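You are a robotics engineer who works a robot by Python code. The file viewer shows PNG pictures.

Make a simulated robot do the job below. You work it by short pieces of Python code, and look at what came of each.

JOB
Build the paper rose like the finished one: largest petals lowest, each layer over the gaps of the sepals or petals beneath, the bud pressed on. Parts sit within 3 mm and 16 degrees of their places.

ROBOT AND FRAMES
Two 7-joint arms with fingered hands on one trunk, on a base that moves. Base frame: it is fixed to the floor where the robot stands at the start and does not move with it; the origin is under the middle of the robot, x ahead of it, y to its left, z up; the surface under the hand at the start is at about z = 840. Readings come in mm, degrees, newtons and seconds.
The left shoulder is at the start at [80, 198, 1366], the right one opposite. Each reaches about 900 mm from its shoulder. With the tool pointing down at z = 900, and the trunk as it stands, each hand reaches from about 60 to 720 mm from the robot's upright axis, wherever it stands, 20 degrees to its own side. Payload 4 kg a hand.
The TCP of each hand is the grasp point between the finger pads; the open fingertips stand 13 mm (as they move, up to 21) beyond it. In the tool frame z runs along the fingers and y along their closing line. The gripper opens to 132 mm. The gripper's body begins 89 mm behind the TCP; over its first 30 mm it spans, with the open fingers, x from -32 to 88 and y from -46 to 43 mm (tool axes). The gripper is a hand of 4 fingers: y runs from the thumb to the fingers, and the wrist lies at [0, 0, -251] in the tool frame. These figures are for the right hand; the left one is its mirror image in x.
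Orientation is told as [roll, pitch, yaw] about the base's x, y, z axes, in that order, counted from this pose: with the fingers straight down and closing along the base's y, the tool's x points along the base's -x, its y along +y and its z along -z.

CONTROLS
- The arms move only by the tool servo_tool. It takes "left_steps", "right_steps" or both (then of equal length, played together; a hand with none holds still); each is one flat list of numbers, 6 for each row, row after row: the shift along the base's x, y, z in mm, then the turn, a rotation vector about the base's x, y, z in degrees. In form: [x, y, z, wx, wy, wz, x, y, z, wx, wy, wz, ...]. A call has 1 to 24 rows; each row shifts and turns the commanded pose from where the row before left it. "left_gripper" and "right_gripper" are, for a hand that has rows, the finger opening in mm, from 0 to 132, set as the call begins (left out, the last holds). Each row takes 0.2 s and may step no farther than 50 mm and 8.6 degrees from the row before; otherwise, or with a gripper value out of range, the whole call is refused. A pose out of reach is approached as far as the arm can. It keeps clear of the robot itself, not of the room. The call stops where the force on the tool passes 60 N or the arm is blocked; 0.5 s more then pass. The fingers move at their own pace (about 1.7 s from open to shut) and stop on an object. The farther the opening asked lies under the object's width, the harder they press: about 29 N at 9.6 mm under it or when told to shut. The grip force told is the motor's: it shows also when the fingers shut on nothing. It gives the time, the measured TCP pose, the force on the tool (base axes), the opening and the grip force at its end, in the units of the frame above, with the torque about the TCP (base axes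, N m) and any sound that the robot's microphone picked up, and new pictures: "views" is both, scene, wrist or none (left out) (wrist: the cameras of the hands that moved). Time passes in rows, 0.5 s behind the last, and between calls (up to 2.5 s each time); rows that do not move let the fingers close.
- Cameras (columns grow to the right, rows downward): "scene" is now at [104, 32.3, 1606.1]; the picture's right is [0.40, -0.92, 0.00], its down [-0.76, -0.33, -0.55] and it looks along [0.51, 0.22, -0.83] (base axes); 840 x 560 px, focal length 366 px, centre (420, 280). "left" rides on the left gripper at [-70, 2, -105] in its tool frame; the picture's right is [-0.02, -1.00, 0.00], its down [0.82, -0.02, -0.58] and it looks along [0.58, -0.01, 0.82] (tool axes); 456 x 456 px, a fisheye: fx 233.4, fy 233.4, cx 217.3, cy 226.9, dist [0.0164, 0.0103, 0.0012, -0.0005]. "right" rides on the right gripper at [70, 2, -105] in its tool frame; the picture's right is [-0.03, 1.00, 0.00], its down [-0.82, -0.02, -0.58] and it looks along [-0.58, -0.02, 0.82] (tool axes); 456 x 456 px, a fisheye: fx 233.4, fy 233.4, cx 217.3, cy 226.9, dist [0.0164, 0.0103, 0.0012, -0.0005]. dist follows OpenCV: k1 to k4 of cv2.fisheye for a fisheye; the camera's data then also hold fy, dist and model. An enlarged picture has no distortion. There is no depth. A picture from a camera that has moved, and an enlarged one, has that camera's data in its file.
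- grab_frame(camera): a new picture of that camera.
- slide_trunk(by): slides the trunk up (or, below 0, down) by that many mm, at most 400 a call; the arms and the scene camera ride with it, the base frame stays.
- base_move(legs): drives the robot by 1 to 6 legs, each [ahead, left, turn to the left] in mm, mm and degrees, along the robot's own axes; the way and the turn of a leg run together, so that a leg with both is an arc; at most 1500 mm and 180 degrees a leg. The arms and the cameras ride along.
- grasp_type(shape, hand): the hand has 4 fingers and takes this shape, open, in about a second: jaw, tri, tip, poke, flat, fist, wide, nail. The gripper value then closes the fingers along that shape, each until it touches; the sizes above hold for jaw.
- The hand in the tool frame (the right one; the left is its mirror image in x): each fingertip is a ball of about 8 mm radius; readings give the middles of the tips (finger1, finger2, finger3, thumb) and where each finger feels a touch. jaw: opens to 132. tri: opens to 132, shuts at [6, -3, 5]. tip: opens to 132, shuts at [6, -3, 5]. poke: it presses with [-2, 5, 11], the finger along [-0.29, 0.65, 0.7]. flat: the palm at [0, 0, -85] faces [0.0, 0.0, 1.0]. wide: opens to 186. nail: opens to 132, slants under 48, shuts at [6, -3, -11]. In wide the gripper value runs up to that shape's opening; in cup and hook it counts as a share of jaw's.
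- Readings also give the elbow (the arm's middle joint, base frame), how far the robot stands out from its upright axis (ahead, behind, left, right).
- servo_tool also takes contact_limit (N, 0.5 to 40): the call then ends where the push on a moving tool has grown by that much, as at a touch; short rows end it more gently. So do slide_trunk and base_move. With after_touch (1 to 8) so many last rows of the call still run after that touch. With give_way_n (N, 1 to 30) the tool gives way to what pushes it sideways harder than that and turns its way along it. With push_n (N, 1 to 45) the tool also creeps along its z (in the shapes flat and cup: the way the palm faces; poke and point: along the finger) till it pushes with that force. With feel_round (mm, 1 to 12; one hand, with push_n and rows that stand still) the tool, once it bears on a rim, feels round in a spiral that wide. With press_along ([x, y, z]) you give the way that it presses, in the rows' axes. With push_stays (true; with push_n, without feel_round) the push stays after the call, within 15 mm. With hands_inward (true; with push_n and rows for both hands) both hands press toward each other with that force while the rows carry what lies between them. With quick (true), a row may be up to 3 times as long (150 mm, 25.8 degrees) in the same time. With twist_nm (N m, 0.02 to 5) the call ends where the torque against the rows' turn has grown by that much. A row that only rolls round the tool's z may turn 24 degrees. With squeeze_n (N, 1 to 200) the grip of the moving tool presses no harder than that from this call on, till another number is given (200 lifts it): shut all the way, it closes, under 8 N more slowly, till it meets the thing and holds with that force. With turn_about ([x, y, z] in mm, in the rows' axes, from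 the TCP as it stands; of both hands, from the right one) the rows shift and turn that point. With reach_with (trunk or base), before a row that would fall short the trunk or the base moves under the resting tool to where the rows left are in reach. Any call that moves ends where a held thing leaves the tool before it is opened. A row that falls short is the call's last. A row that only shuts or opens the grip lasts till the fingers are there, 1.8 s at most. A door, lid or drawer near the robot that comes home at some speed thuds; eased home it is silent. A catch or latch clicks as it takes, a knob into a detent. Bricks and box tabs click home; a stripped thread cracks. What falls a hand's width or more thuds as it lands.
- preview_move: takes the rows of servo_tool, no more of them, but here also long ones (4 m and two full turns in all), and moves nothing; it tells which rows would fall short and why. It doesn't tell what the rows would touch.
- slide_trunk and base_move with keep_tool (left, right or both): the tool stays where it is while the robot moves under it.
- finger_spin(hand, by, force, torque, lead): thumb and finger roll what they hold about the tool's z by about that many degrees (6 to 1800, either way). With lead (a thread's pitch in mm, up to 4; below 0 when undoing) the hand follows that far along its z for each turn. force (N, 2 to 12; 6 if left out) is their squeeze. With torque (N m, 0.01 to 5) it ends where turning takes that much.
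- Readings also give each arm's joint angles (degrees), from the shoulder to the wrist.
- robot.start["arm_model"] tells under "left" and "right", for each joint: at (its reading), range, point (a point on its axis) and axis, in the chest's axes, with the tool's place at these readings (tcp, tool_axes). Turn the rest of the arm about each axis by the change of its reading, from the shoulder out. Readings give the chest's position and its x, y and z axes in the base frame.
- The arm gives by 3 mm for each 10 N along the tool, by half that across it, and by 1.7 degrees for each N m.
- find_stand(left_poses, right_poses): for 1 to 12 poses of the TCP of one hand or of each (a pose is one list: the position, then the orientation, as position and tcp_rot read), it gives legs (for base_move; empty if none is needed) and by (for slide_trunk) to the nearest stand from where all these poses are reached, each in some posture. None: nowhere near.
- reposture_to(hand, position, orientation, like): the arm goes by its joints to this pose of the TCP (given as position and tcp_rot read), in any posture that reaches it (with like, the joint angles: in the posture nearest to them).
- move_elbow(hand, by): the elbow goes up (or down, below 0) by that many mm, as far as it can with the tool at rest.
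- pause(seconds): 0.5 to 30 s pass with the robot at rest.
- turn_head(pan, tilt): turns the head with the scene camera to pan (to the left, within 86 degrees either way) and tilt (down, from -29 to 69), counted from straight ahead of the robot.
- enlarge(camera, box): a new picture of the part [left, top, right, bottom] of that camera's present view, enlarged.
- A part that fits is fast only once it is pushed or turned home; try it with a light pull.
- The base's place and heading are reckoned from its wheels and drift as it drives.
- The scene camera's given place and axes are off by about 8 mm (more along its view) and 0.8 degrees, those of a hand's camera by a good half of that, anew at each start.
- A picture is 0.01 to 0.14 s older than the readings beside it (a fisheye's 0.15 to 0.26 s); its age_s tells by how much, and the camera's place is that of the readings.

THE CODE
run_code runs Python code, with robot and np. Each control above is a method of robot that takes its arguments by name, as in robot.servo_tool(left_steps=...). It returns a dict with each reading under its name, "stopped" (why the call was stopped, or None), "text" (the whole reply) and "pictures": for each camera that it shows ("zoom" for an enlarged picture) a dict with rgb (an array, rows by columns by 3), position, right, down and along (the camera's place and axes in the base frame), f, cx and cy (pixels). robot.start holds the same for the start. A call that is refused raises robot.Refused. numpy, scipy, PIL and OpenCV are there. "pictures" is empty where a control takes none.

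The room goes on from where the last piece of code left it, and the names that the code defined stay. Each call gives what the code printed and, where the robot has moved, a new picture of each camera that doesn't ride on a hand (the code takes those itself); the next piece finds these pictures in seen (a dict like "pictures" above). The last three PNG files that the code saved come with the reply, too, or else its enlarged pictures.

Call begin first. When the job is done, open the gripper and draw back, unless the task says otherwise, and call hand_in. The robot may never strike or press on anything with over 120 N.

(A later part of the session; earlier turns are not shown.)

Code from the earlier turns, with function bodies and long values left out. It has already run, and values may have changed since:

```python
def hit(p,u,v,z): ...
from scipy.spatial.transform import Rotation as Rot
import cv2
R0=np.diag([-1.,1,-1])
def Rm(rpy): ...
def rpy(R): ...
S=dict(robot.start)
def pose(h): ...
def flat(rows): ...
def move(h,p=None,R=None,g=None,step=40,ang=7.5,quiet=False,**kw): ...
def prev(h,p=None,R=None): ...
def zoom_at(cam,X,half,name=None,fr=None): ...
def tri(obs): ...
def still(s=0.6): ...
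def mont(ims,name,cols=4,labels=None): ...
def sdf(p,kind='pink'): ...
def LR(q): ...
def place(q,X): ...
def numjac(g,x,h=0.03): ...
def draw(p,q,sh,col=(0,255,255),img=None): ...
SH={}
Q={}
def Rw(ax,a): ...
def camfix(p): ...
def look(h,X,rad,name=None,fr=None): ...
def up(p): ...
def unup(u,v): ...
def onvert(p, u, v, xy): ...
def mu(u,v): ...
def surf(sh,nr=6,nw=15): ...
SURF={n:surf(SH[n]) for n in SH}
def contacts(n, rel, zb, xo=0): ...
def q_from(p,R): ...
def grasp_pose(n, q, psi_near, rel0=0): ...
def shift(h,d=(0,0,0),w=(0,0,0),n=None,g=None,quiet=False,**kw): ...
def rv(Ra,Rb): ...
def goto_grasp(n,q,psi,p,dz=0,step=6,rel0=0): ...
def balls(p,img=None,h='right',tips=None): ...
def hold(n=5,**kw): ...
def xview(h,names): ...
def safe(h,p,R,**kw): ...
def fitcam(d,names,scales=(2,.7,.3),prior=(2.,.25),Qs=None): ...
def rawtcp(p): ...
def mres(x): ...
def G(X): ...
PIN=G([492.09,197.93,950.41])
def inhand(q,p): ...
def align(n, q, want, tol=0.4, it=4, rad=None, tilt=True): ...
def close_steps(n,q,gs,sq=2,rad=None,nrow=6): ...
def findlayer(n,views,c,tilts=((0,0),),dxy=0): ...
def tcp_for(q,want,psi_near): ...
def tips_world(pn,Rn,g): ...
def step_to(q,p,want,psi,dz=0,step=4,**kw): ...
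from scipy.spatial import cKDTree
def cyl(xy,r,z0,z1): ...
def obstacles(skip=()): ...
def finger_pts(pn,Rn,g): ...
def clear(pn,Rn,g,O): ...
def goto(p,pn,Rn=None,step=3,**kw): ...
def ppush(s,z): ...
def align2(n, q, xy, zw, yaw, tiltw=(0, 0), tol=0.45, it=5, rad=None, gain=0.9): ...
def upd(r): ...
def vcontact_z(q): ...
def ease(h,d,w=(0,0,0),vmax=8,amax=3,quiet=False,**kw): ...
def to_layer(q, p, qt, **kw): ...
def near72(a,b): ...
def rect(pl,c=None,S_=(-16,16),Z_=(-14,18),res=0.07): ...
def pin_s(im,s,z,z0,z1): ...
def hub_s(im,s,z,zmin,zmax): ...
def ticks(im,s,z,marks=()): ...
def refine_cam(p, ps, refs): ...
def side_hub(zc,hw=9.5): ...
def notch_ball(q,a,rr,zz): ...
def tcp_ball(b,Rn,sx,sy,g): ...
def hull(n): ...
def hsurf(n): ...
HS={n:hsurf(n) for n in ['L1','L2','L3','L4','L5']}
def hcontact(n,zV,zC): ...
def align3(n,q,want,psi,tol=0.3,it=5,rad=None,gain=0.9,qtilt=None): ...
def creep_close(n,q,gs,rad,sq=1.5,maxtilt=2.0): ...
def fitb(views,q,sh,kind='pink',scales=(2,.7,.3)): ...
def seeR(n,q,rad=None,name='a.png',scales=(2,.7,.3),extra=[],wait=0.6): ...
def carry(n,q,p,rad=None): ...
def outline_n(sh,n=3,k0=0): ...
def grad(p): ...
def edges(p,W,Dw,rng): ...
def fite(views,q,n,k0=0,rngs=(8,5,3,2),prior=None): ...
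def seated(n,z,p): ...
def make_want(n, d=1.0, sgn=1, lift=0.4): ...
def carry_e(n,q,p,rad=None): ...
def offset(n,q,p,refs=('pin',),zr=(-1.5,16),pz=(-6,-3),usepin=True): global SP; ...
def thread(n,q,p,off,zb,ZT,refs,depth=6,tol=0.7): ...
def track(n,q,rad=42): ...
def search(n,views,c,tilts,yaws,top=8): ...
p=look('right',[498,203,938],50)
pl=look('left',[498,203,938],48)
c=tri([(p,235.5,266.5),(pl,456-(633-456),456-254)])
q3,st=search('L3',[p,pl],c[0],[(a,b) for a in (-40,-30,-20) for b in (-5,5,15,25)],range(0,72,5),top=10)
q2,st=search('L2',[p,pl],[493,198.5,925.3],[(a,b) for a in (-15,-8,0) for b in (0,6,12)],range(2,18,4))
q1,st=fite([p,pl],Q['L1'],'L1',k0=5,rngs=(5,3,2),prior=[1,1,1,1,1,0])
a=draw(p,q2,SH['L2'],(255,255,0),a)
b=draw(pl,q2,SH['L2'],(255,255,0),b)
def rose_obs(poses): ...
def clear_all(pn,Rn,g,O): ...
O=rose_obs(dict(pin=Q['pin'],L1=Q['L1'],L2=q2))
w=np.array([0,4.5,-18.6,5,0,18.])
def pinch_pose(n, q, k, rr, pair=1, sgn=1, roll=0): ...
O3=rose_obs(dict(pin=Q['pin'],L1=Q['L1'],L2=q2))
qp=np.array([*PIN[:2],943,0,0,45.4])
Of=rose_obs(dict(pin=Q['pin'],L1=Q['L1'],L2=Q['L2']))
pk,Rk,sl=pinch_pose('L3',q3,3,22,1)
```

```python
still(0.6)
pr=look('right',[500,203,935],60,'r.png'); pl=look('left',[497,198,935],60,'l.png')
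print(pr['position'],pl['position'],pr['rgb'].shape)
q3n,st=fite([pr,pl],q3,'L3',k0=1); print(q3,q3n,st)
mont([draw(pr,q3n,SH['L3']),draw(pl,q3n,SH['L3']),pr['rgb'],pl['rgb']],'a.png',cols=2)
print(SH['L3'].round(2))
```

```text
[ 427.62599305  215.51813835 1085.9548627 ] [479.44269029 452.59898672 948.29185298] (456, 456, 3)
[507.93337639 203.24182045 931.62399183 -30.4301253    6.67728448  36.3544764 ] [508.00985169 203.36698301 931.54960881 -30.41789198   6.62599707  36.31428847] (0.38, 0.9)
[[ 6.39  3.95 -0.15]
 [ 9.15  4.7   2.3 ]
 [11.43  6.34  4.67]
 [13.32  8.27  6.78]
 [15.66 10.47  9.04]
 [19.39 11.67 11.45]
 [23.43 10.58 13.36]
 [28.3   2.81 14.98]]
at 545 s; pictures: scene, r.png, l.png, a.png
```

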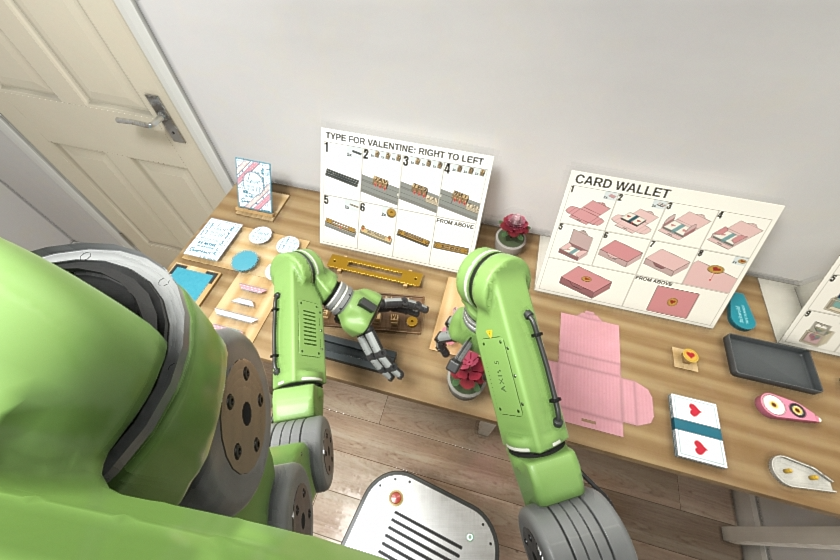

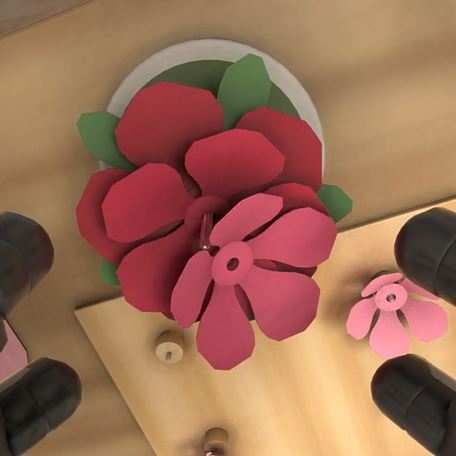

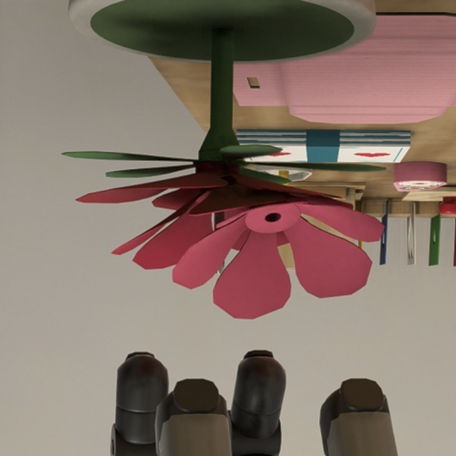

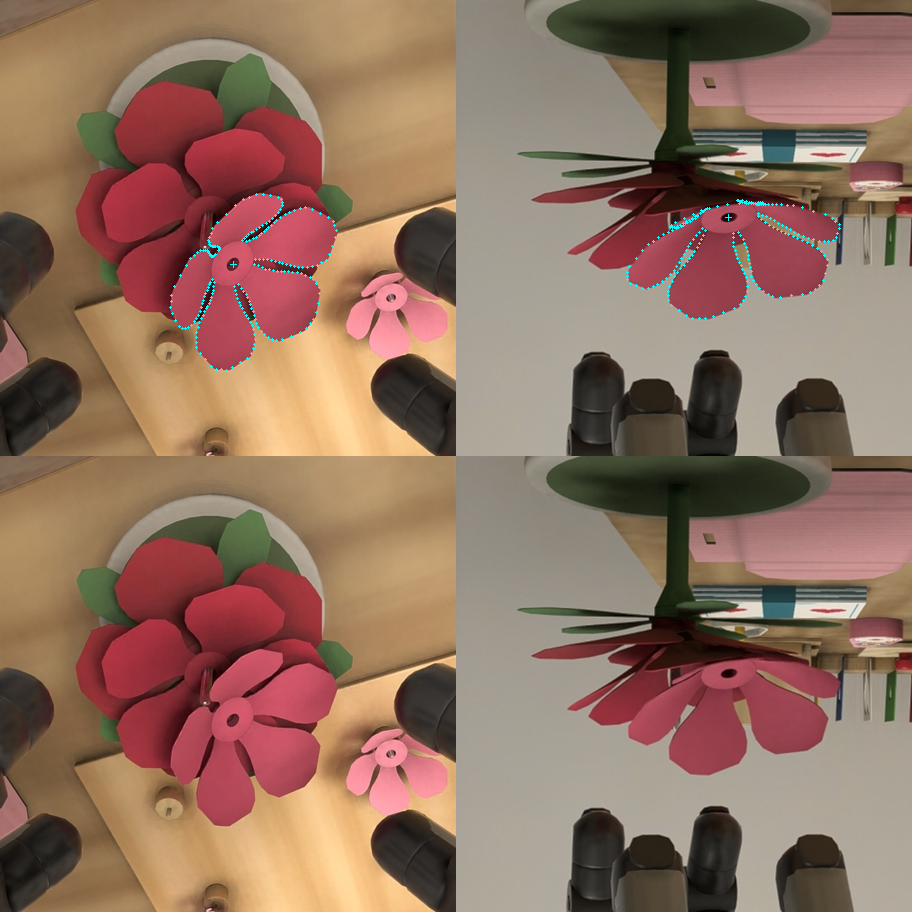

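```python
q3=q3n.copy()
def pv(h,poses):
    # preview a chain of poses
    p0,R0_=pose(h); rows=[]
    for p1,R1 in poses:
        n=max(2,24//len(poses)); d=(np.array(p1)-p0)/n; w=rv(R1,R0_)/n
        rows+= [list(d)+list(w)]*n; p0,R0_=np.array(p1),R1
    r=robot.preview_move(**{h+'_steps':flat(rows)}); return r['text']
for pair in (1,-1):
  pp,Rp,sl=pinch_pose('L3',q3,3,22,pair); print('pair',pair,pp.round(1),rpy(Rp).round(1),sl)
  for phi in (117.4,189.4,261.4,333.4):
    qt=np.array([*PIN[:2],945,0,0,phi-216]); pt,Rt,_=pinch_pose('L3',qt,3,22,pair)
    print('  ',phi,pt.round(1),rpy(Rt).round(1),pv('right',[(pp,Rp),(pt+[0,0,20],Rt),(pt,Rt)])[:420].replace('\n',' | '))
print(SURF['L3'].shape, HS['L3'].shape)
```

```text
pair 1 [519.5 183.7 957.8] [ 26.8  -2.8 -16.9] 32.19835377821771
   117.4 [464.6 213.2 958.8] [  57.8    0.  -152.6] right hand would fall short: row 12, 13, 14, 15, 16, 17, 18, 19, 20, 21, 22, 23, 24 (row 12: joint 7 at its end (1 is at the shoulder); short by 7.0 mm and 14.0 degrees; the last pose is in reach with the trunk moved by -50.0 mm; with reach_with the robot looks for a place from which the rows are in reach) | right fingertips at the last pose, as now bent (base frame): [[492.0, 197.0, 991.0], [460.0, 180.0, 991.0], [438
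   189.4 [469.6 176.  958.8] [ 57.8   0.  -80.6] right hand would fall short: row 14, 15, 16, 17, 18, 19, 20, 21, 22, 23, 24 (row 14: joint 7 at its end (1 is at the shoulder); short by 6.0 mm and 7.0 degrees; another posture of the arm reaches the last pose; with reach_with the robot looks for a place from which the rows are in reach) | right fingertips at the last pose, as now bent (base frame): [[493.0, 197.0, 991.0], [499.0, 162.0, 991.0], [453.0, 154.0, 919.0], 
   261.4 [506.6 169.2 958.8] [57.8  0.  -8.6] right hand would fall short: row 11, 12, 13, 14, 15, 16, 18, 20, 22, 24 (row 11: joint 5 at its end (1 is at the shoulder); short by 3.0 mm and 4.0 degrees; another posture of the arm reaches the last pose; with reach_with the robot looks for a place from which the rows are in reach) | right fingertips at the last pose, as now bent (base frame): [[492.0, 198.0, 991.0], [527.0, 193.0, 991.0], [521.0, 147.0, 919.0], [485
   333.4 [524.4 202.3 958.8] [57.8  0.  63.4] every row is in reach | right fingertips at the last pose, as now bent (base frame): [[491.0, 198.0, 991.0], [507.0, 230.0, 991.0], [548.0, 209.0, 919.0], [532.0, 177.0, 919.0]]
pair -1 [485.1 194.1 956.1] [ 26.8  -2.8 -16.9] 32.19835377821771
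   117.4 [496.6 229.8 958.8] [  57.8    0.  -152.6] right hand would fall short: row 12, 13, 14, 15, 16, 17, 18, 19, 20, 21, 22, 23, 24 (row 12: joint 7 at its end (1 is at the shoulder); short by 5.0 mm and 16.0 degrees; the last pose is in reach with the trunk moved by -50.0 mm; with reach_with the robot looks for a place from which the rows are in reach) | right fingertips at the last pose, as now bent (base frame): [[524.0, 214.0, 991.0], [492.0, 197.0, 991.0], [470
   189.4 [463.8 211.5 958.8] [ 57.8   0.  -80.6] right hand would fall short: row 14, 15, 16, 17, 18, 19, 20, 21, 22, 23, 24 (row 14: joint 7 at its end (1 is at the shoulder); short by 5.0 mm and 10.0 degrees; another posture of the arm reaches the last pose; with reach_with the robot looks for a place from which the rows are in reach) | right fingertips at the last pose, as now bent (base frame): [[486.0, 233.0, 991.0], [492.0, 198.0, 991.0], [447.0, 190.0, 919.0],
   261.4 [471.  174.6 958.8] [57.8  0.  -8.6] right hand would fall short: row 11, 12, 13, 14, 15, 16, 18, 20, 22, 24 (row 11: joint 5 at its end (1 is at the shoulder); short by 3.0 mm and 4.0 degrees; another posture of the arm reaches the last pose; with reach_with the robot looks for a place from which the rows are in reach) | right fingertips at the last pose, as now bent (base frame): [[456.0, 204.0, 991.0], [491.0, 199.0, 991.0], [485.0, 153.0, 919.0], [449
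   333.4 [508.3 170.1 958.8] [57.8  0.  63.4] right hand would fall short: row 16, 17, 18, 19, 20, 21 (row 16: joint 4, 6 at its end (1 is at the shoulder); short by 4.0 mm and 5.0 degrees; another posture of the arm reaches the last pose; with reach_with the robot looks for a place from which the rows are in reach) | right fingertips at the last pose, as now bent (base frame): [[475.0, 166.0, 991.0], [491.0, 198.0, 991.0], [532.0, 177.0, 919.0], [516.0, 145.0, 91
(3225, 3) (12400, 3)
at 545 s; pictures: scene
```

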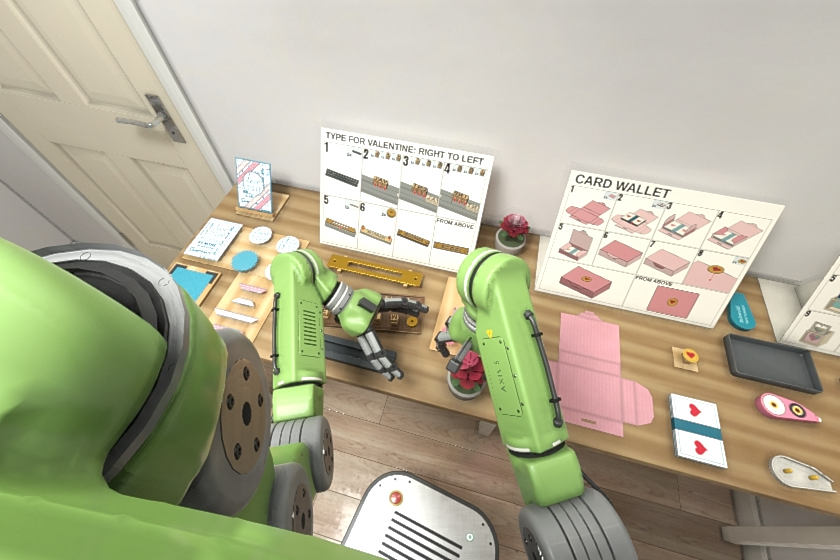

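```python
sc=seen['scene']
for nm,(u,v) in dict(type_bl=(320,243),type_br=(476,262),card_bl=(535,287),card_br=(712,327),ref=(511,245)).items(): print(nm,hit(sc,u,v,840).round(0))
for nm,(u,v) in dict(type_tr=(493,157),card_tl=(571,171)).items(): print(nm,[hit(sc,u,v,z).round(0) for z in (960,1000,1040,1080)])
pr=look('right',[495,198,928],60)
for n,q0 in (('L1',[*PIN[:2],920.6,0,0,48]),('L2',Q['L2'])):
    print(n,Q[n].round(1))
q1,st=fite([pr,pl],Q['L1'],'L1',k0=2); print(q1.round(1),st)
best=None
for t in [(0,0),(-10,10),(-5,15),(-15,5),(-10,0),(0,10)]:
    qq,st=fite([pr,pl],[*PIN[:2],925.5,*t,13],'L2',k0=1); print(qq.round(1),st)
    if best is None or st[1]>best[1][1]: best=(qq,st)
q2=best[0]
mont([draw(x,q2,SH['L2'],(0,255,0),draw(x,q1,SH['L1'])) for x in (pr,pl)],'a.png',cols=2)
O=rose_obs({'L1':q1,'L2':q2})
X=SURF['L3']; ang=np.degrees(np.arctan2(X[:,1],X[:,0]))%360; m=(abs(ang-216)>36)
O['L3other']=cKDTree(place(q3,X[m]))
for pair in(1,-1):
  for rr in (22,24):
    for roll in (-20,-10,0,10,20):
        pp,Rp,sl=pinch_pose('L3',q3,3,rr,pair,1,roll); print(pair,rr,roll,rpy(Rp).round(0),clear_all(pp,Rp,10,O),clear_all(pp,Rp,2,O))
```

```text
type_bl [700. 703. 840.]
type_br [812. 284. 840.]
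card_bl [797. 119. 840.]
card_br [ 856. -296.  840.]
ref [907. 214. 840.]
type_tr [array([1093.,  345.,  960.]), array([1040.,  335., 1000.]), array([ 988.,  326., 1040.]), array([ 936.,  316., 1080.])]
card_tl [array([1122.,  131.,  960.]), array([1068.,  134., 1000.]), array([1014.,  137., 1040.]), array([ 960.,  140., 1080.])]
L1 [492.7 198.  920.6   0.    0.  -23.9]
L2 [492.7 198.  924.2   0.    0.    8.3]
[493.3 197.8 920.6  -0.3   0.3 -23.4] (0.61, 0.53)
[495.4 199.8 925.1   1.3   1.6  13.6] (0.99, 0.32)
[495.4 198.2 925.6  -8.7  10.1  13.1] (0.88, 0.49)
[494.1 198.9 924.6  -5.6  15.1  14.1] (0.94, 0.48)
[494.6 196.8 925.  -17.7   2.2  14.4] (1.0, 0.34)
[493.  198.6 927.3 -12.    2.8  12.9] (0.97, 0.29)
[495.9 200.1 926.2  -0.1   6.3  15.6] (1.04, 0.36)
1 22 -20 [ 29. -21. -26.] {'L1': 11.2, 'L2': 1.0, 'rod': 8.5, 'pot': 53.5, 'L3other': 9.5} {'L1': 13.5, 'L2': 2.9, 'rod': 6.2, 'pot': 56.0, 'L3other': 7.1}
1 22 -10 [ 27. -12. -21.] {'L1': 11.1, 'L2': 1.4, 'rod': 8.5, 'pot': 53.6, 'L3other': 8.4} {'L1': 13.4, 'L2': 4.1, 'rod': 6.2, 'pot': 56.2, 'L3other': 7.4}
1 22 0 [ 27.  -3. -17.] {'L1': 11.1, 'L2': 1.4, 'rod': 8.6, 'pot': 51.0, 'L3other': 4.7} {'L1': 13.4, 'L2': 4.5, 'rod': 6.2, 'pot': 52.6, 'L3other': 4.2}
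1 22 10 [ 27.   6. -12.] {'L1': 7.7, 'L2': 1.6, 'rod': 8.6, 'pot': 45.1, 'L3other': 1.3} {'L1': 8.5, 'L2': 4.2, 'rod': 6.2, 'pot': 47.0, 'L3other': 1.1}
1 22 20 [28. 15. -8.] {'L1': 2.2, 'L2': 1.4, 'rod': 8.6, 'pot': 39.7, 'L3other': -1.7} {'L1': 2.7, 'L2': 3.8, 'rod': 6.3, 'pot': 41.7, 'L3other': -1.2}
1 24 -20 [ 29. -20. -27.] {'L1': 13.1, 'L2': 2.6, 'rod': 9.5, 'pot': 55.1, 'L3other': 10.6} {'L1': 15.4, 'L2': 4.7, 'rod': 7.3, 'pot': 57.8, 'L3other': 7.7}
1 24 -10 [ 28. -12. -22.] {'L1': 12.9, 'L2': 2.6, 'rod': 9.5, 'pot': 55.2, 'L3other': 9.8} {'L1': 15.2, 'L2': 5.5, 'rod': 7.3, 'pot': 57.9, 'L3other': 8.6}
1 24 0 [ 27.  -3. -17.] {'L1': 12.9, 'L2': 2.6, 'rod': 9.6, 'pot': 53.0, 'L3other': 5.8} {'L1': 15.3, 'L2': 6.0, 'rod': 7.3, 'pot': 54.7, 'L3other': 5.2}
1 24 10 [ 27.   6. -12.] {'L1': 9.2, 'L2': 2.6, 'rod': 9.6, 'pot': 47.2, 'L3other': 2.2} {'L1': 10.1, 'L2': 6.0, 'rod': 7.4, 'pot': 49.0, 'L3other': 1.9}
1 24 20 [28. 15. -8.] {'L1': 3.3, 'L2': 2.8, 'rod': 9.6, 'pot': 41.7, 'L3other': -1.5} {'L1': 4.2, 'L2': 5.6, 'rod': 7.0, 'pot': 43.8, 'L3other': -1.2}
-1 22 -20 [ 29. -21. -26.] {'L1': -1.3, 'L2': -2.5, 'rod': 8.5, 'pot': 42.4, 'L3other': -1.7} {'L1': 0.7, 'L2': -5.0, 'rod': 6.2, 'pot': 44.5, 'L3other': -1.2}
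-1 22 -10 [ 27. -12. -21.] {'L1': 2.7, 'L2': -2.8, 'rod': 8.5, 'pot': 45.3, 'L3other': 1.3} {'L1': 4.7, 'L2': -5.7, 'rod': 6.2, 'pot': 47.2, 'L3other': 1.1}
-1 22 0 [ 27.  -3. -17.] {'L1': 7.4, 'L2': -1.7, 'rod': 8.6, 'pot': 49.2, 'L3other': 4.7} {'L1': 9.4, 'L2': -1.9, 'rod': 6.2, 'pot': 51.3, 'L3other': 4.2}
-1 22 10 [ 27.   6. -12.] {'L1': 11.3, 'L2': 1.6, 'rod': 8.6, 'pot': 54.0, 'L3other': 8.4} {'L1': 13.7, 'L2': 2.5, 'rod': 6.2, 'pot': 56.2, 'L3other': 7.4}
-1 22 20 [28. 15. -8.] {'L1': 11.7, 'L2': 1.4, 'rod': 8.6, 'pot': 54.8, 'L3other': 9.5} {'L1': 14.2, 'L2': 3.8, 'rod': 6.3, 'pot': 57.6, 'L3other': 7.1}
-1 24 -20 [ 29. -20. -27.] {'L1': 0.7, 'L2': -3.6, 'rod': 9.5, 'pot': 44.1, 'L3other': -1.5} {'L1': 2.7, 'L2': -6.2, 'rod': 7.3, 'pot': 46.1, 'L3other': -1.2}
-1 24 -10 [ 28. -12. -22.] {'L1': 4.6, 'L2': -2.9, 'rod': 9.5, 'pot': 46.9, 'L3other': 2.2} {'L1': 6.7, 'L2': -3.7, 'rod': 7.3, 'pot': 49.0, 'L3other': 1.9}
-1 24 0 [ 27.  -3. -17.] {'L1': 9.2, 'L2': -0.6, 'rod': 9.6, 'pot': 50.9, 'L3other': 5.8} {'L1': 11.3, 'L2': -1.1, 'rod': 7.3, 'pot': 53.2, 'L3other': 5.2}
-1 24 10 [ 27.   6. -12.] {'L1': 13.2, 'L2': 2.5, 'rod': 9.6, 'pot': 55.8, 'L3other': 9.8} {'L1': 15.6, 'L2': 4.1, 'rod': 7.4, 'pot': 58.0, 'L3other': 8.6}
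-1 24 20 [28. 15. -8.] {'L1': 13.5, 'L2': 2.8, 'rod': 9.6, 'pot': 56.3, 'L3other': 10.6} {'L1': 16.0, 'L2': 5.6, 'rod': 7.0, 'pot': 59.1, 'L3other': 7.7}
at 545 s; pictures: a.png
```

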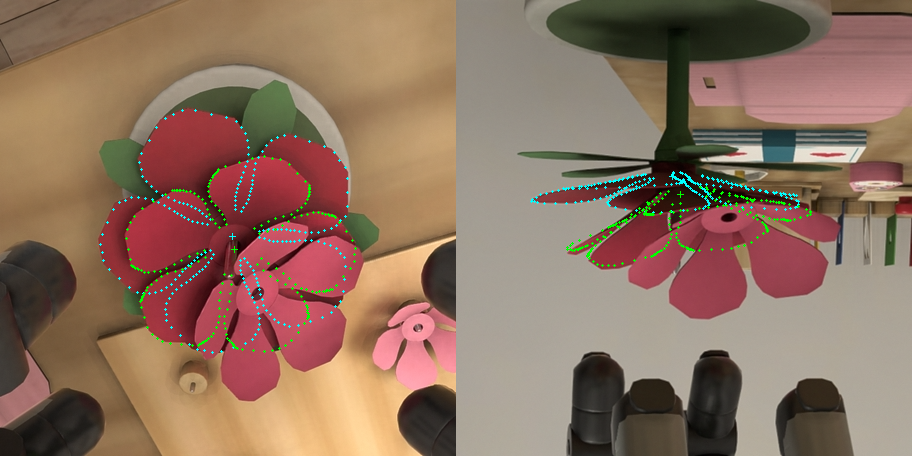

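```python
RR,ROLL=23,-8
pp,Rp,sl=pinch_pose('L3',q3,3,RR,1,1,ROLL)
qt=np.array([*PIN[:2],943,0,0,333.4-216]); pt,Rt,_=pinch_pose('L3',qt,3,RR,1,1,ROLL)
print(pt.round(1),rpy(Rt).round(1),pv('right',[(pp,Rp),(pt+[0,0,30],Rt),(pt,Rt)])[:300])
def pinfo(n,q,p,k,pair=1,rr=22):
    pt,Rt=p['tcpm']; T=np.array(S['right_fingertips']); T=T[np.sign(T[:,0])==pair]; W=pt+T@Rt.T
    r=np.hypot(SH[n][:,0],SH[n][:,1]); A=LR(q)@Rw('z',72*k); L=(W-q[:3])@A; c=L.mean(0)
    sl=np.arctan2(np.interp(rr+3,r,SH[n][:,2])-np.interp(rr-3,r,SH[n][:,2]),6); c0=np.array([rr,0,np.interp(rr,r,SH[n][:,2])])
    t=np.array([np.cos(sl),0,np.sin(sl)]); nr=np.array([-np.sin(sl),0,np.cos(sl)]); y=A.T@Rt[:,1]
    print(f'pinch mid: along {(c-c0)@t:.1f} side {c[1]:.1f} normal {(c-c0)@nr:.2f} | y-axis vs normal: along {np.degrees(np.arcsin(y@t)):.1f} side {np.degrees(np.arcsin(y[1])):.1f} | balls normal',((L-c0)@nr).round(1))
shift('right',[0,0,10],g=12,n=5)
r=move('right',pp-25*Rp[:,2]+[0,0,8],Rp,g=12,step=8,ang=4)
r=move('right',pp-20*Rp[:,2],Rp,step=4)
still(0.6)
pr=look('right',[503,195,945],45); pl=look('left',[503,195,950],45)
q3n,st=fite([pr,pl],q3,'L3',k0=1); print(q3n.round(2),st); pinfo('L3',q3n,pr,3,1,RR)
mont([balls(pr,draw(pr,q3n,SH['L3'])),balls(pl,draw(pl,q3n,SH['L3']))[::-1,::-1]],'a.png',cols=2)
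```

```text
[526.8 200.1 958.7] [58.2 -4.2 56.6] right hand would fall short: row 11, 12, 13, 14, 15, 16, 17, 18, 19, 20, 21, 22, 23, 24 (row 11: joint 3, 5 at its end (1 is at the shoulder); short by 3.0 mm and 11.0 degrees; another posture of the arm reaches the last pose; with reach_with the robot looks for a place from which the rows are in re
right [496.5, 203.4, 993.4] [0.0, -0.2, -8.2] F [1.0, -0.5, 0.0] w 13.8 gf 1.6 stop None t 546.7
right [509.3, 171.1, 993.1] [27.3, -9.9, -20.6] F [-0.1, 0.9, -0.1] w 12.3 gf 0.1 stop None t 548.8
right [513.6, 175.0, 976.4] [27.2, -9.9, -20.6] F [0.2, 0.9, -0.8] w 12.3 gf 0.1 stop None t 550.0
[507.91 202.89 931.46 -30.39   6.59  37.72] (0.9, 0.57)
pinch mid: along 18.5 side -2.3 normal 1.01 | y-axis vs normal: along -0.2 side 0.9 | balls normal [ 15.1 -13. ]
at 551 s; pictures: scene, a.png
```

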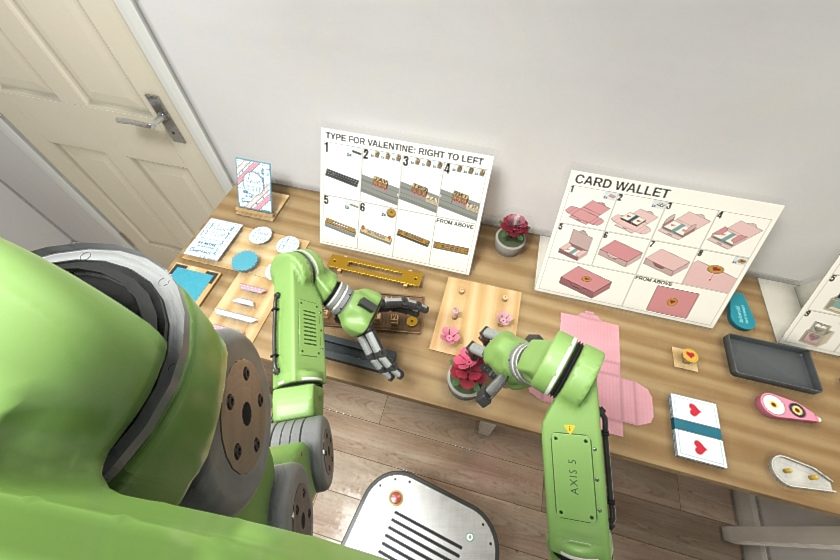

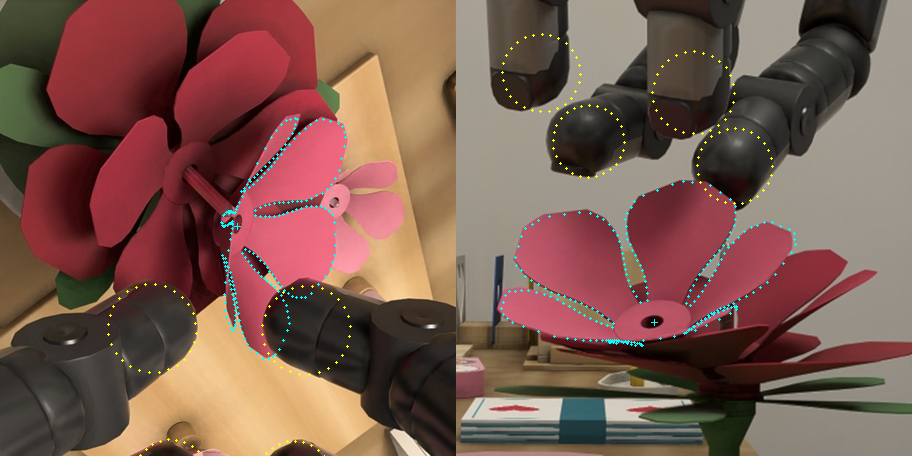

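```python
def pin_look(n,q,k,rr,pair=1,rad=40):
    still(0.6); c=place(q,np.array([[0,0,8.]]))[0]
    p=look('right',c,rad); q2,st=fite([p],q,n,k0=1,rngs=(7,5,3,2)); print(q2.round(2),st,'F',S['right_mean force'],S.get('right_touch'),S['right_grip_width'],S['right_grip_force']); pinfo(n,q2,p,k,pair,rr)
    p['over']=balls(p,draw(p,q2,SH[n])); return q2,p
def pin_step(n,q,p,k,rr,back,pair=1,roll=0,gain=1.0,step=3):
    pn,Rn,_=pinch_pose(n,q,k,rr,pair,1,roll); pt,Rt=p['tcpm']
    c=pn+Rn@[18*pair,0,5.2]; d=c-back*Rt[:,2]-(pt+Rt@[18*pair,0,5.2])
    dz=d@Rt[:,2]; d=dz*Rt[:,2]+gain*(d-dz*Rt[:,2]); print('step',d.round(2))
    return shift('right',d,n=max(2,int(np.ceil(np.linalg.norm(d)/step))),quiet=True)
qa,p=pin_look('L3',q3,3,RR); ims=[p['over']]
pin_step('L3',qa,p,3,RR,10,1,ROLL); qa,p=pin_look('L3',qa,3,RR); ims.append(p['over'])
mont(ims,'a.png',cols=2)
```

```text
[507.   202.93 931.78 -30.55   6.72  35.71] (0.52, 0.83) F [0.0, -0.01, -0.15] None 12.3 0.1
pinch mid: along 18.1 side -0.1 normal 0.83 | y-axis vs normal: along -0.0 side -0.3 | balls normal [ 14.9 -13.2]
step [-0.    2.77 -7.01]
[507.26 203.59 932.7  -30.6    6.63  35.83] (0.54, 0.75) F [0.03, -0.17, -0.31] None 12.3 0.0
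pinch mid: along 10.3 side -1.1 normal 0.08 | y-axis vs normal: along 0.0 side -0.2 | balls normal [ 14.1 -14. ]
at 553 s; pictures: scene, a.png
```

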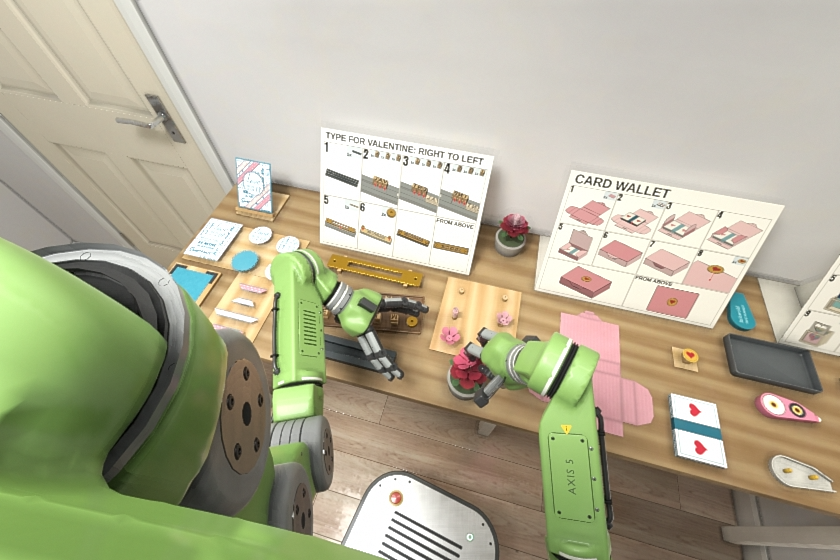

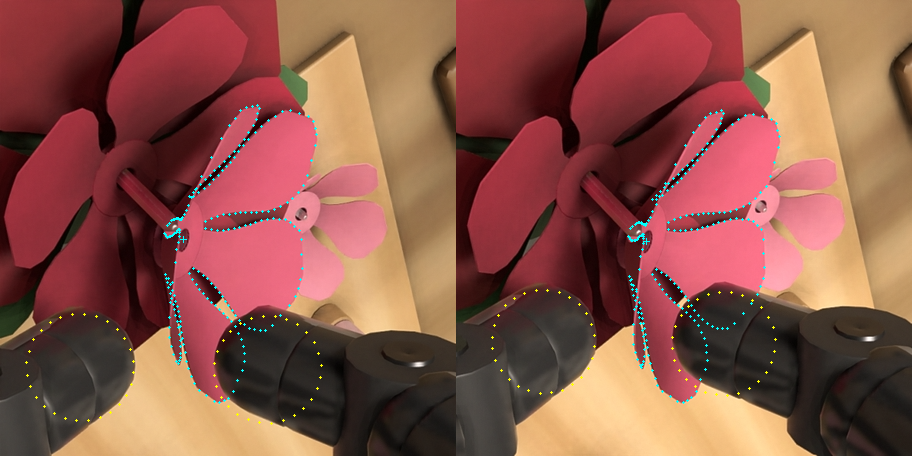

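```python
pin_step('L3',qa,p,3,RR,4,1,ROLL,gain=0.5); qa,p=pin_look('L3',qa,3,RR); ims=[p['over']]
pin_step('L3',qa,p,3,RR,0,1,ROLL,gain=0.5); qa,p=pin_look('L3',qa,3,RR); ims.append(p['over'])
pl=look('left',[503,195,945],45); ql,st=fite([pl],q3,'L3',k0=1); print(ql.round(2),st)
ims.append(balls(pl,draw(pl,q3,SH['L3']))[::-1,::-1])
mont(ims,'a.png',cols=3)
```

```text
step [ 1.61  2.1  -4.91]
[507.52 203.66 932.71 -30.63   6.58  35.81] (0.56, 0.76) F [-0.13, 0.27, 0.67] None 12.3 0.1
pinch mid: along 5.9 side -0.7 normal -0.49 | y-axis vs normal: along 0.0 side -0.1 | balls normal [ 13.6 -14.5]
step [ 1.66  2.16 -4.41]
[506.92 203.67 932.08 -30.61   6.59  35.97] (0.6, 0.78) F [0.2, 0.14, 0.1] None 12.3 0.1
pinch mid: along -0.9 side 1.0 normal 0.89 | y-axis vs normal: along 0.0 side -0.1 | balls normal [ 14.9 -13.2]
[508.31 203.72 931.46 -30.55   6.78  35.9 ] (0.53, 0.76)
at 555 s; pictures: scene, a.png
```

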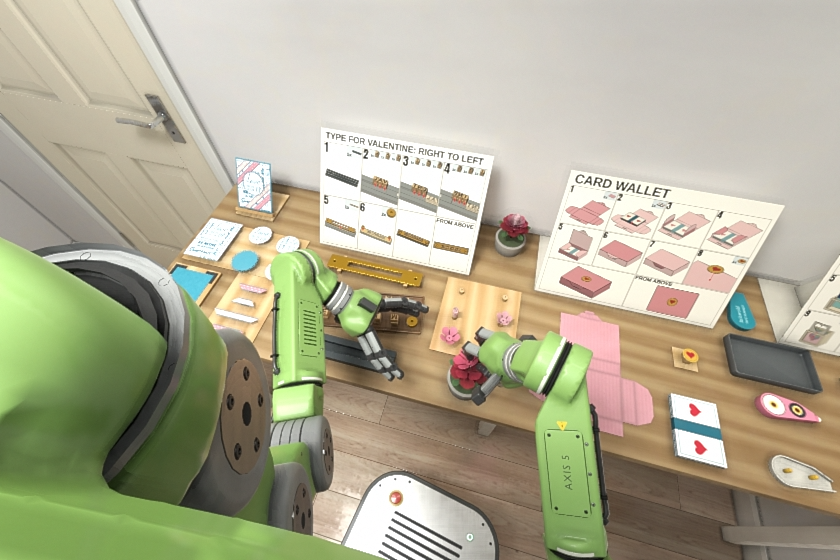

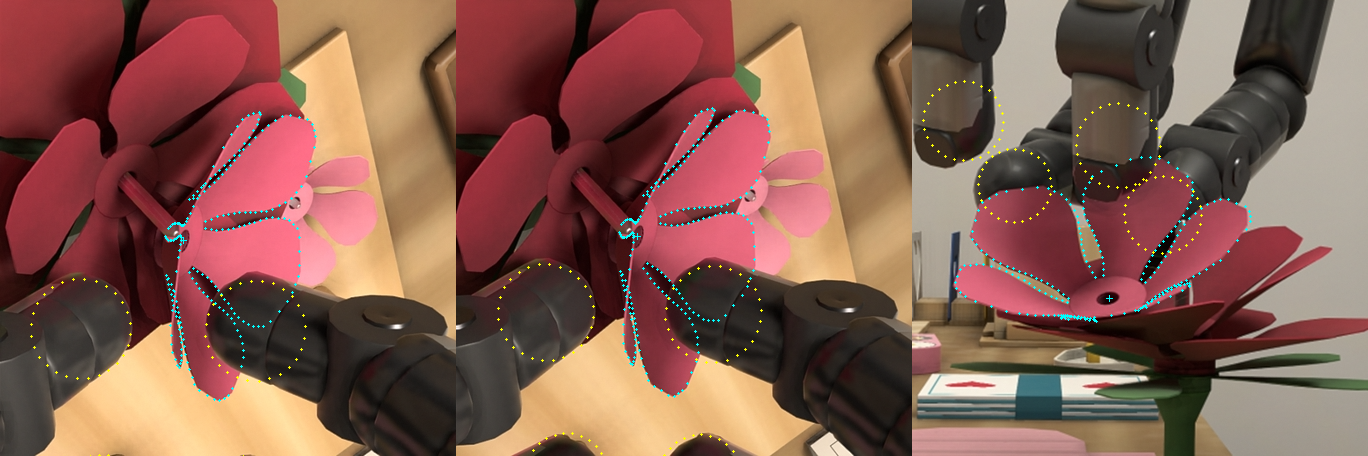

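```python
r=hold(6,right_gripper=7.0,squeeze_n=3); qa,p=pin_look('L3',qa,3,RR); ims=[p['over']]
r=hold(10,right_gripper=0.0,squeeze_n=3); print(r['text'][:700]); qa,p=pin_look('L3',qa,3,RR); ims.append(p['over'])
pl=look('left',[503,195,945],45); ql,st=fite([pl],qa,'L3',k0=1); print(ql.round(2),st)
ims.append(balls(pl,draw(pl,ql,SH['L3']))[::-1,::-1]); print(S['right_fingertips'])
mont(ims,'a.png',cols=3)
```

```text
[506.48 203.57 932.2  -31.14   7.23  35.83] (0.67, 0.72) F [0.02, 0.21, 0.14] None 6.7 0.2
pinch mid: along -1.8 side 1.4 normal 0.92 | y-axis vs normal: along 0.7 side -0.4 | balls normal [ 12.5 -10.6]
t: 560.1
left_position: [492.6, 334.9, 944.5]
left_tcp_rot: [-0.1, 54.9, 95.0]
left_ft_force: [0.6, 1.0, -0.4]
left_mean force: [0.14, 0.03, -0.03]
left_moment: [-0.01, 0.04, 0.04]
left_grip_width: 132.0
left_grip_force: 0.0
left_shape: jaw
left_fingertips: [[-17.6, 74.0, 5.8], [17.9, 73.6, 4.8], [17.6, -74.2, 4.5], [-18.4, -74.3, 6.5]]
left_joint angles: [33.6, -19.0, 36.1, 80.8, 128.0, -163.3, -116.9]
left_elbow: [217.9, 369.1, 1084.3]
right_position: [518.5, 183.0, 960.9]
right_tcp_rot: [27.2, -9.9, -20.6]
right_ft_force: [-0.3, -0.1, -1.0]
right_mean force: [-0.04, 0.16, -0.06]
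right_moment: [0.01, 0.01, 0.0]
right_grip_width: 0.3
right_grip_force: 3.0
right_shape: jaw
right_fingertips: 
[507.88 204.96 930.39 -30.04   9.07  35.07] (0.89, 0.51) F [0.3, 0.1, 0.05] [[17.9, 0.7, 5.3], None, None, [18.0, -0.3, 4.9]] 0.3 3.3
pinch mid: along 0.6 side 0.1 normal 0.05 | y-axis vs normal: along 0.2 side -2.3 | balls normal [ 7.2 -7.1]
[508.32 204.14 932.33 -33.34   7.03  37.32] (0.72, 0.6)
[[18.2, 7.1, 5.6], [-17.8, 6.6, 4.4], [-17.6, -5.4, 5.1], [17.8, -7.3, 4.8]]
at 563 s; pictures: scene, a.png
```

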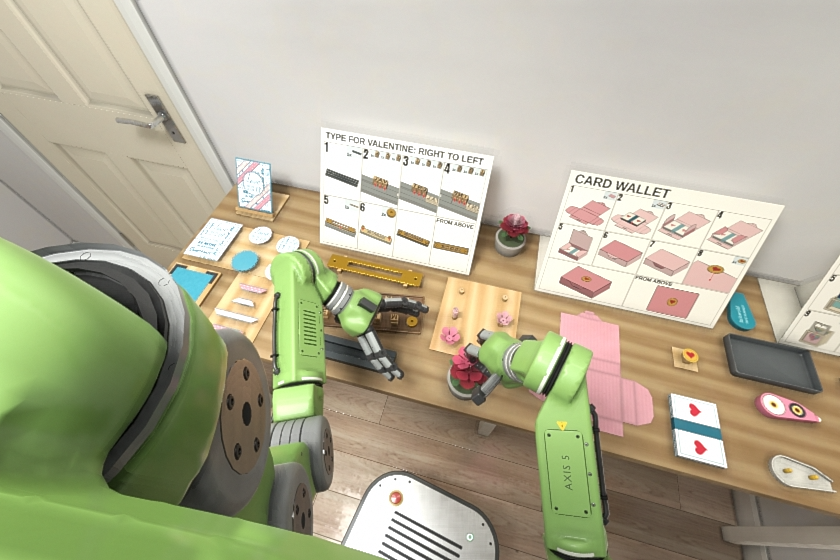

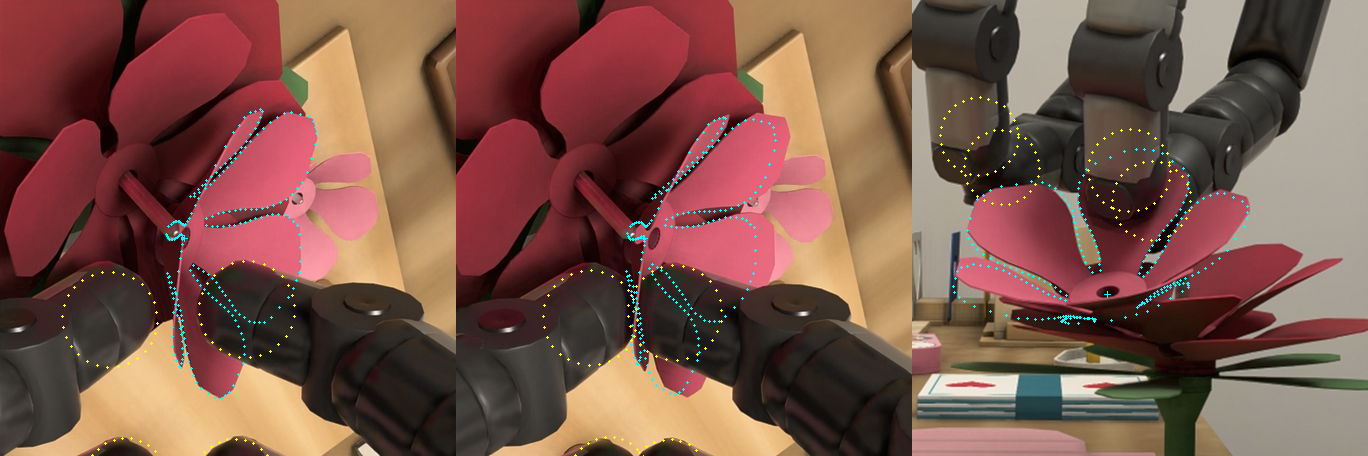

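```python
def multi(n,views,q,dts=((0,0),),rngs=(10,7,4,2.5),pivot=None,dy=(0,)):
    best=None
    for t in dts:
      for y in dy:
        dR=Rot.from_rotvec([t[0],t[1],y],degrees=True).as_matrix(); pv_=q[:3] if pivot is None else pivot
        q0=q_from(pv_+dR@(q[:3]-pv_),dR@LR(q)); qq,st=fite(views,q0,n,k0=1,rngs=rngs)
        if best is None or st[1]>best[1][1]: best=(qq,st)
    return best
pt,Rt=p['tcpm']; piv=pt+Rt@[18,0,5.2]
qa,st=multi('L3',[p],q3,dts=[(4,-1),(7,-2),(10,-3)],pivot=piv); print(qa.round(2),st); pinfo('L3',qa,p,3,1,RR)
ims=[balls(p,draw(p,qa,SH['L3']))]
r=ease('right',[2,1,12],vmax=2); qa,p=carry_e('L3',qa,p); ims.append(p['over']); print(S.get('right_touch'))
r=ease('right',[2,0,25],vmax=5); qa,p=carry_e('L3',qa,p); ims.append(p['over']); print(S.get('right_touch'))
pl=look('left',[500,198,950],55); ims.append(draw(pl,qa,SH['L3'])[::-1,::-1])
mont(ims,'a.png',cols=2)
```

```text
[505.51 205.14 934.59 -27.81   7.11  38.71] (0.61, 0.66)
pinch mid: along -3.2 side 1.4 normal -0.37 | y-axis vs normal: along -2.5 side 0.5 | balls normal [ 6.8 -7.5]
right [517.7, 183.0, 974.4] [27.3, -9.9, -20.6] F [-0.6, 0.1, -0.3] w 0.3 gf 3.1 stop None t 565.3
L3 world [505.98 204.97 946.14 -27.59   6.17  39.51] (0.52, 0.74) | in hand [-22.87   3.98 -28.76 -55.1    5.76 -10.76] | tcp [517.4 182.9 973.5]
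[[17.9, 0.6, 4.5], None, None, [18.1, -0.5, 5.4]]
right [520.8, 183.0, 1000.0] [27.3, -9.9, -20.6] F [-0.5, 0.1, -0.3] w 0.3 gf 2.5 stop None t 568.1
L3 world [509.42 204.9  972.08 -29.09   7.04  39.25] (0.63, 0.62) | in hand [-22.96   3.45 -28.89 -56.81   6.06 -10.93] | tcp [521.  183.2 999.8]
[[18.4, 1.0, 5.1], None, None, [18.0, -0.1, 4.6]]
at 569 s; pictures: scene, a.png
```

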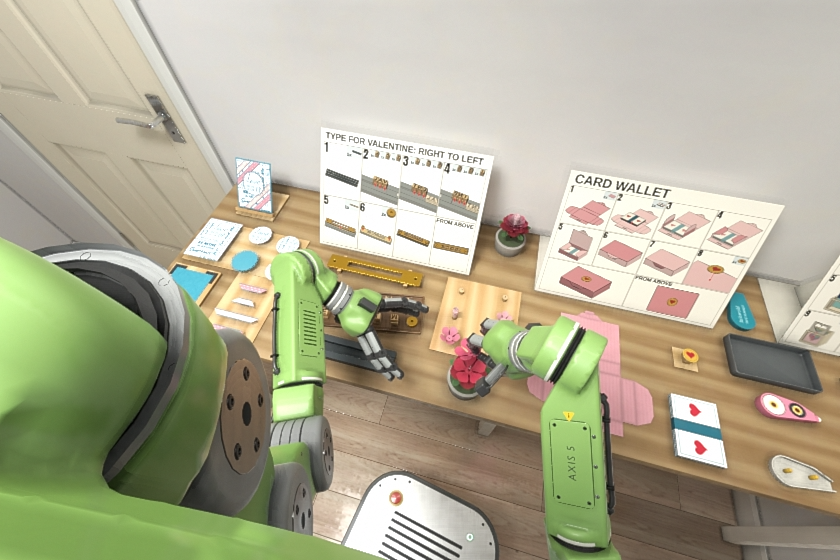

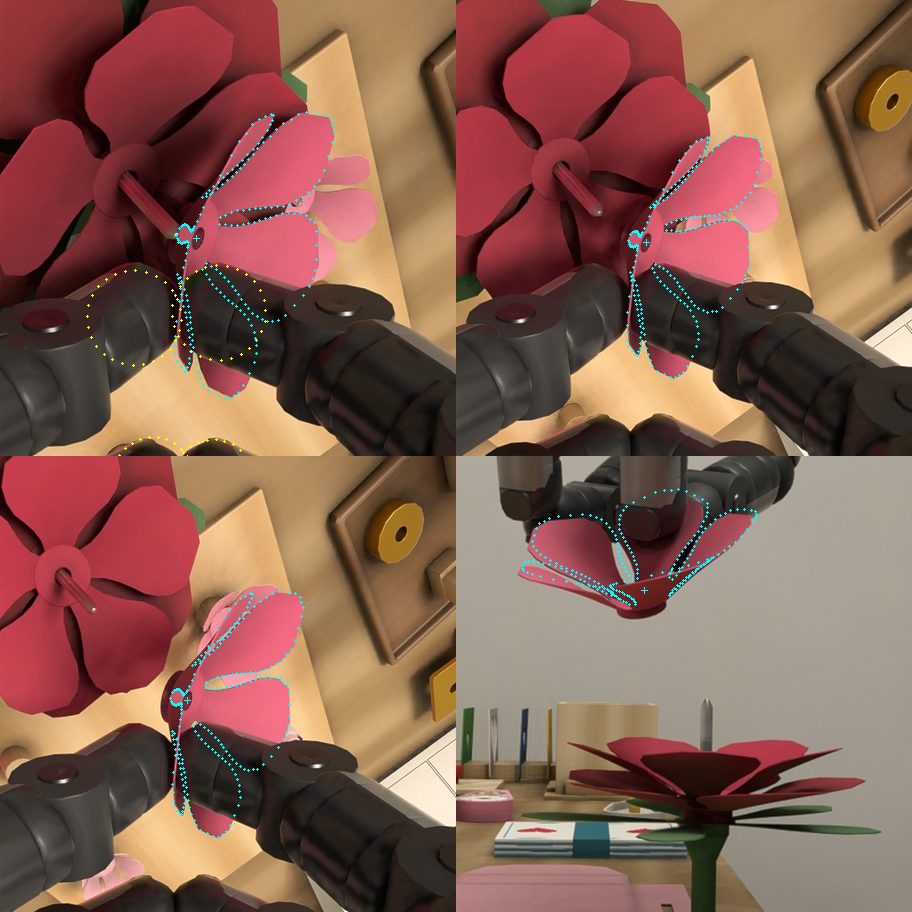

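```python
still(0.6)
c=place(qa,np.array([[0,0,7.]]))[0]
p=look('right',c,42); pl=look('left',c,42)
pt,Rt=p['tcpm']; piv=pt+Rt@[18,0,5.2]
ql,st=multi('L3',[pl],qa,dts=[(0,0),(4,0),(4,-3),(7,0),(7,3)],pivot=piv); print('left',ql.round(2),st)
qr,st=multi('L3',[p],ql,dts=[(0,0),(2,0),(-2,0)],pivot=piv); print('right',qr.round(2),st)
qb,st=multi('L3',[p,pl],ql,dts=[(0,0),(2,0),(-2,0)],pivot=piv); print('both',qb.round(2),st); pinfo('L3',qb,p,3,1,RR)
mont([draw(p,qr,SH['L3']),draw(pl,ql,SH['L3'])[::-1,::-1],draw(p,qb,SH['L3']),draw(pl,qb,SH['L3'])[::-1,::-1]],'a.png',cols=2)
def hand_for(q,p,qt):
    pt,Rt=p['tcpm']; dR=LR(qt)@LR(q).T; return np.array(qt[:3])+dR@(pt-q[:3]), dR@Rt
for phi in (261.4,333.4):
    qt=np.array([*PIN[:2],943,0,0,phi-216]); pn,Rn=hand_for(qb,p,qt); print(phi,pn.round(1),rpy(Rn).round(1))
    print('  direct',pv('right',[(pn+[0,0,50],Rn),(pn,Rn)])[:260])
    for mid in ([27,-10,rpy(Rn)[2]],[10,0,rpy(Rn)[2]],[40,-20,20],[30,15,30]):
        print('  via',mid,pv('right',[(pn+[0,0,60],Rm(mid)),(pn+[0,0,50],Rn),(pn,Rn)])[:260])
print(S['right_joint angles'])
```

```text
left [509.97 207.96 970.41 -29.21   6.81  39.4 ] (0.67, 0.7)
right [512.6  207.75 967.52 -30.08   5.2   36.08] (0.9, 0.48)
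both [510.36 205.23 970.71 -29.3    6.84  39.18] (0.77, 0.61)
pinch mid: along -0.0 side -0.1 normal -0.03 | y-axis vs normal: along -1.2 side 1.2 | balls normal [ 7.1 -7.1]
261.4 [504.2 165.3 958.6] [ 57.1  -4.9 -18.3]
  direct right hand would fall short: row 17, 19, 22 (row 17: joint 3, 4, 5 at its end (1 is at the shoulder); short by 6.0 mm and 1.0 degrees; another posture of the arm reaches the last pose; with reach_with the robot looks for a place from which the rows are in reac
  via [27, -10, np.float64(-18.32670917537974)] right hand would fall short: row 12, 13, 14, 15, 16, 18, 19, 20, 21, 22, 23, 24 (row 12: joint 5 at its end (1 is at the shoulder); short by 1.0 mm and 3.0 degrees; another posture of the arm reaches the last pose; with reach_with the robot looks for a place f
  via [10, 0, np.float64(-18.32670917537974)] right hand would fall short: row 14, 15, 16, 19, 22 (row 14: joint 5 at its end (1 is at the shoulder); short by 1.0 mm and 6.0 degrees; another posture of the arm reaches the last pose; with reach_with the robot looks for a place from which the rows are in re
  via [40, -20, 20] right hand would fall short: row 5, 6, 7, 8, 9, 10, 11, 12, 13, 14, 15, 18, 19, 21, 24 (row 5: joint 5 at its end (1 is at the shoulder); short by 2.0 mm and 3.0 degrees; another posture of the arm reaches the last pose; with reach_with the robot looks for a p
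  via [30, 15, 30] right hand would fall short: row 13, 14, 15, 16, 18, 20, 21, 22, 23, 24 (row 13: joint 5 at its end (1 is at the shoulder); short by 1.0 mm and 7.0 degrees; another posture of the arm reaches the last pose; with reach_with the robot looks for a place from whic
333.4 [527.4 198.9 958.6] [57.1 -4.9 53.7]
  direct every row is in reach
right fingertips at the last pose, as now bent (base frame): [[509.0, 191.0, 957.0], [532.0, 219.0, 960.0], [538.0, 216.0, 950.0], [516.0, 187.0, 947.0]]
  via [27, -10, np.float64(53.67329082462027)] every row is in reach
right fingertips at the last pose, as now bent (base frame): [[509.0, 191.0, 959.0], [531.0, 219.0, 961.0], [537.0, 216.0, 951.0], [516.0, 187.0, 948.0]]
  via [10, 0, np.float64(53.67329082462027)] every row is in reach
right fingertips at the last pose, as now bent (base frame): [[509.0, 191.0, 959.0], [531.0, 219.0, 961.0], [537.0, 216.0, 951.0], [516.0, 187.0, 948.0]]
  via [40, -20, 20] right hand would fall short: row 5, 6, 7, 8 (row 5: joint 5 at its end (1 is at the shoulder); short by 2.0 mm and 6.0 degrees; another posture of the arm reaches the last pose; with reach_with the robot looks for a place from which the rows are in reach)
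righ
  via [30, 15, 30] every row is in reach
right fingertips at the last pose, as now bent (base frame): [[509.0, 191.0, 959.0], [531.0, 219.0, 961.0], [537.0, 216.0, 951.0], [516.0, 187.0, 948.0]]
[-27.9, -23.8, 37.4, 109.6, 150.7, 118.5, 100.0]
at 569 s; pictures: scene, a.png
```

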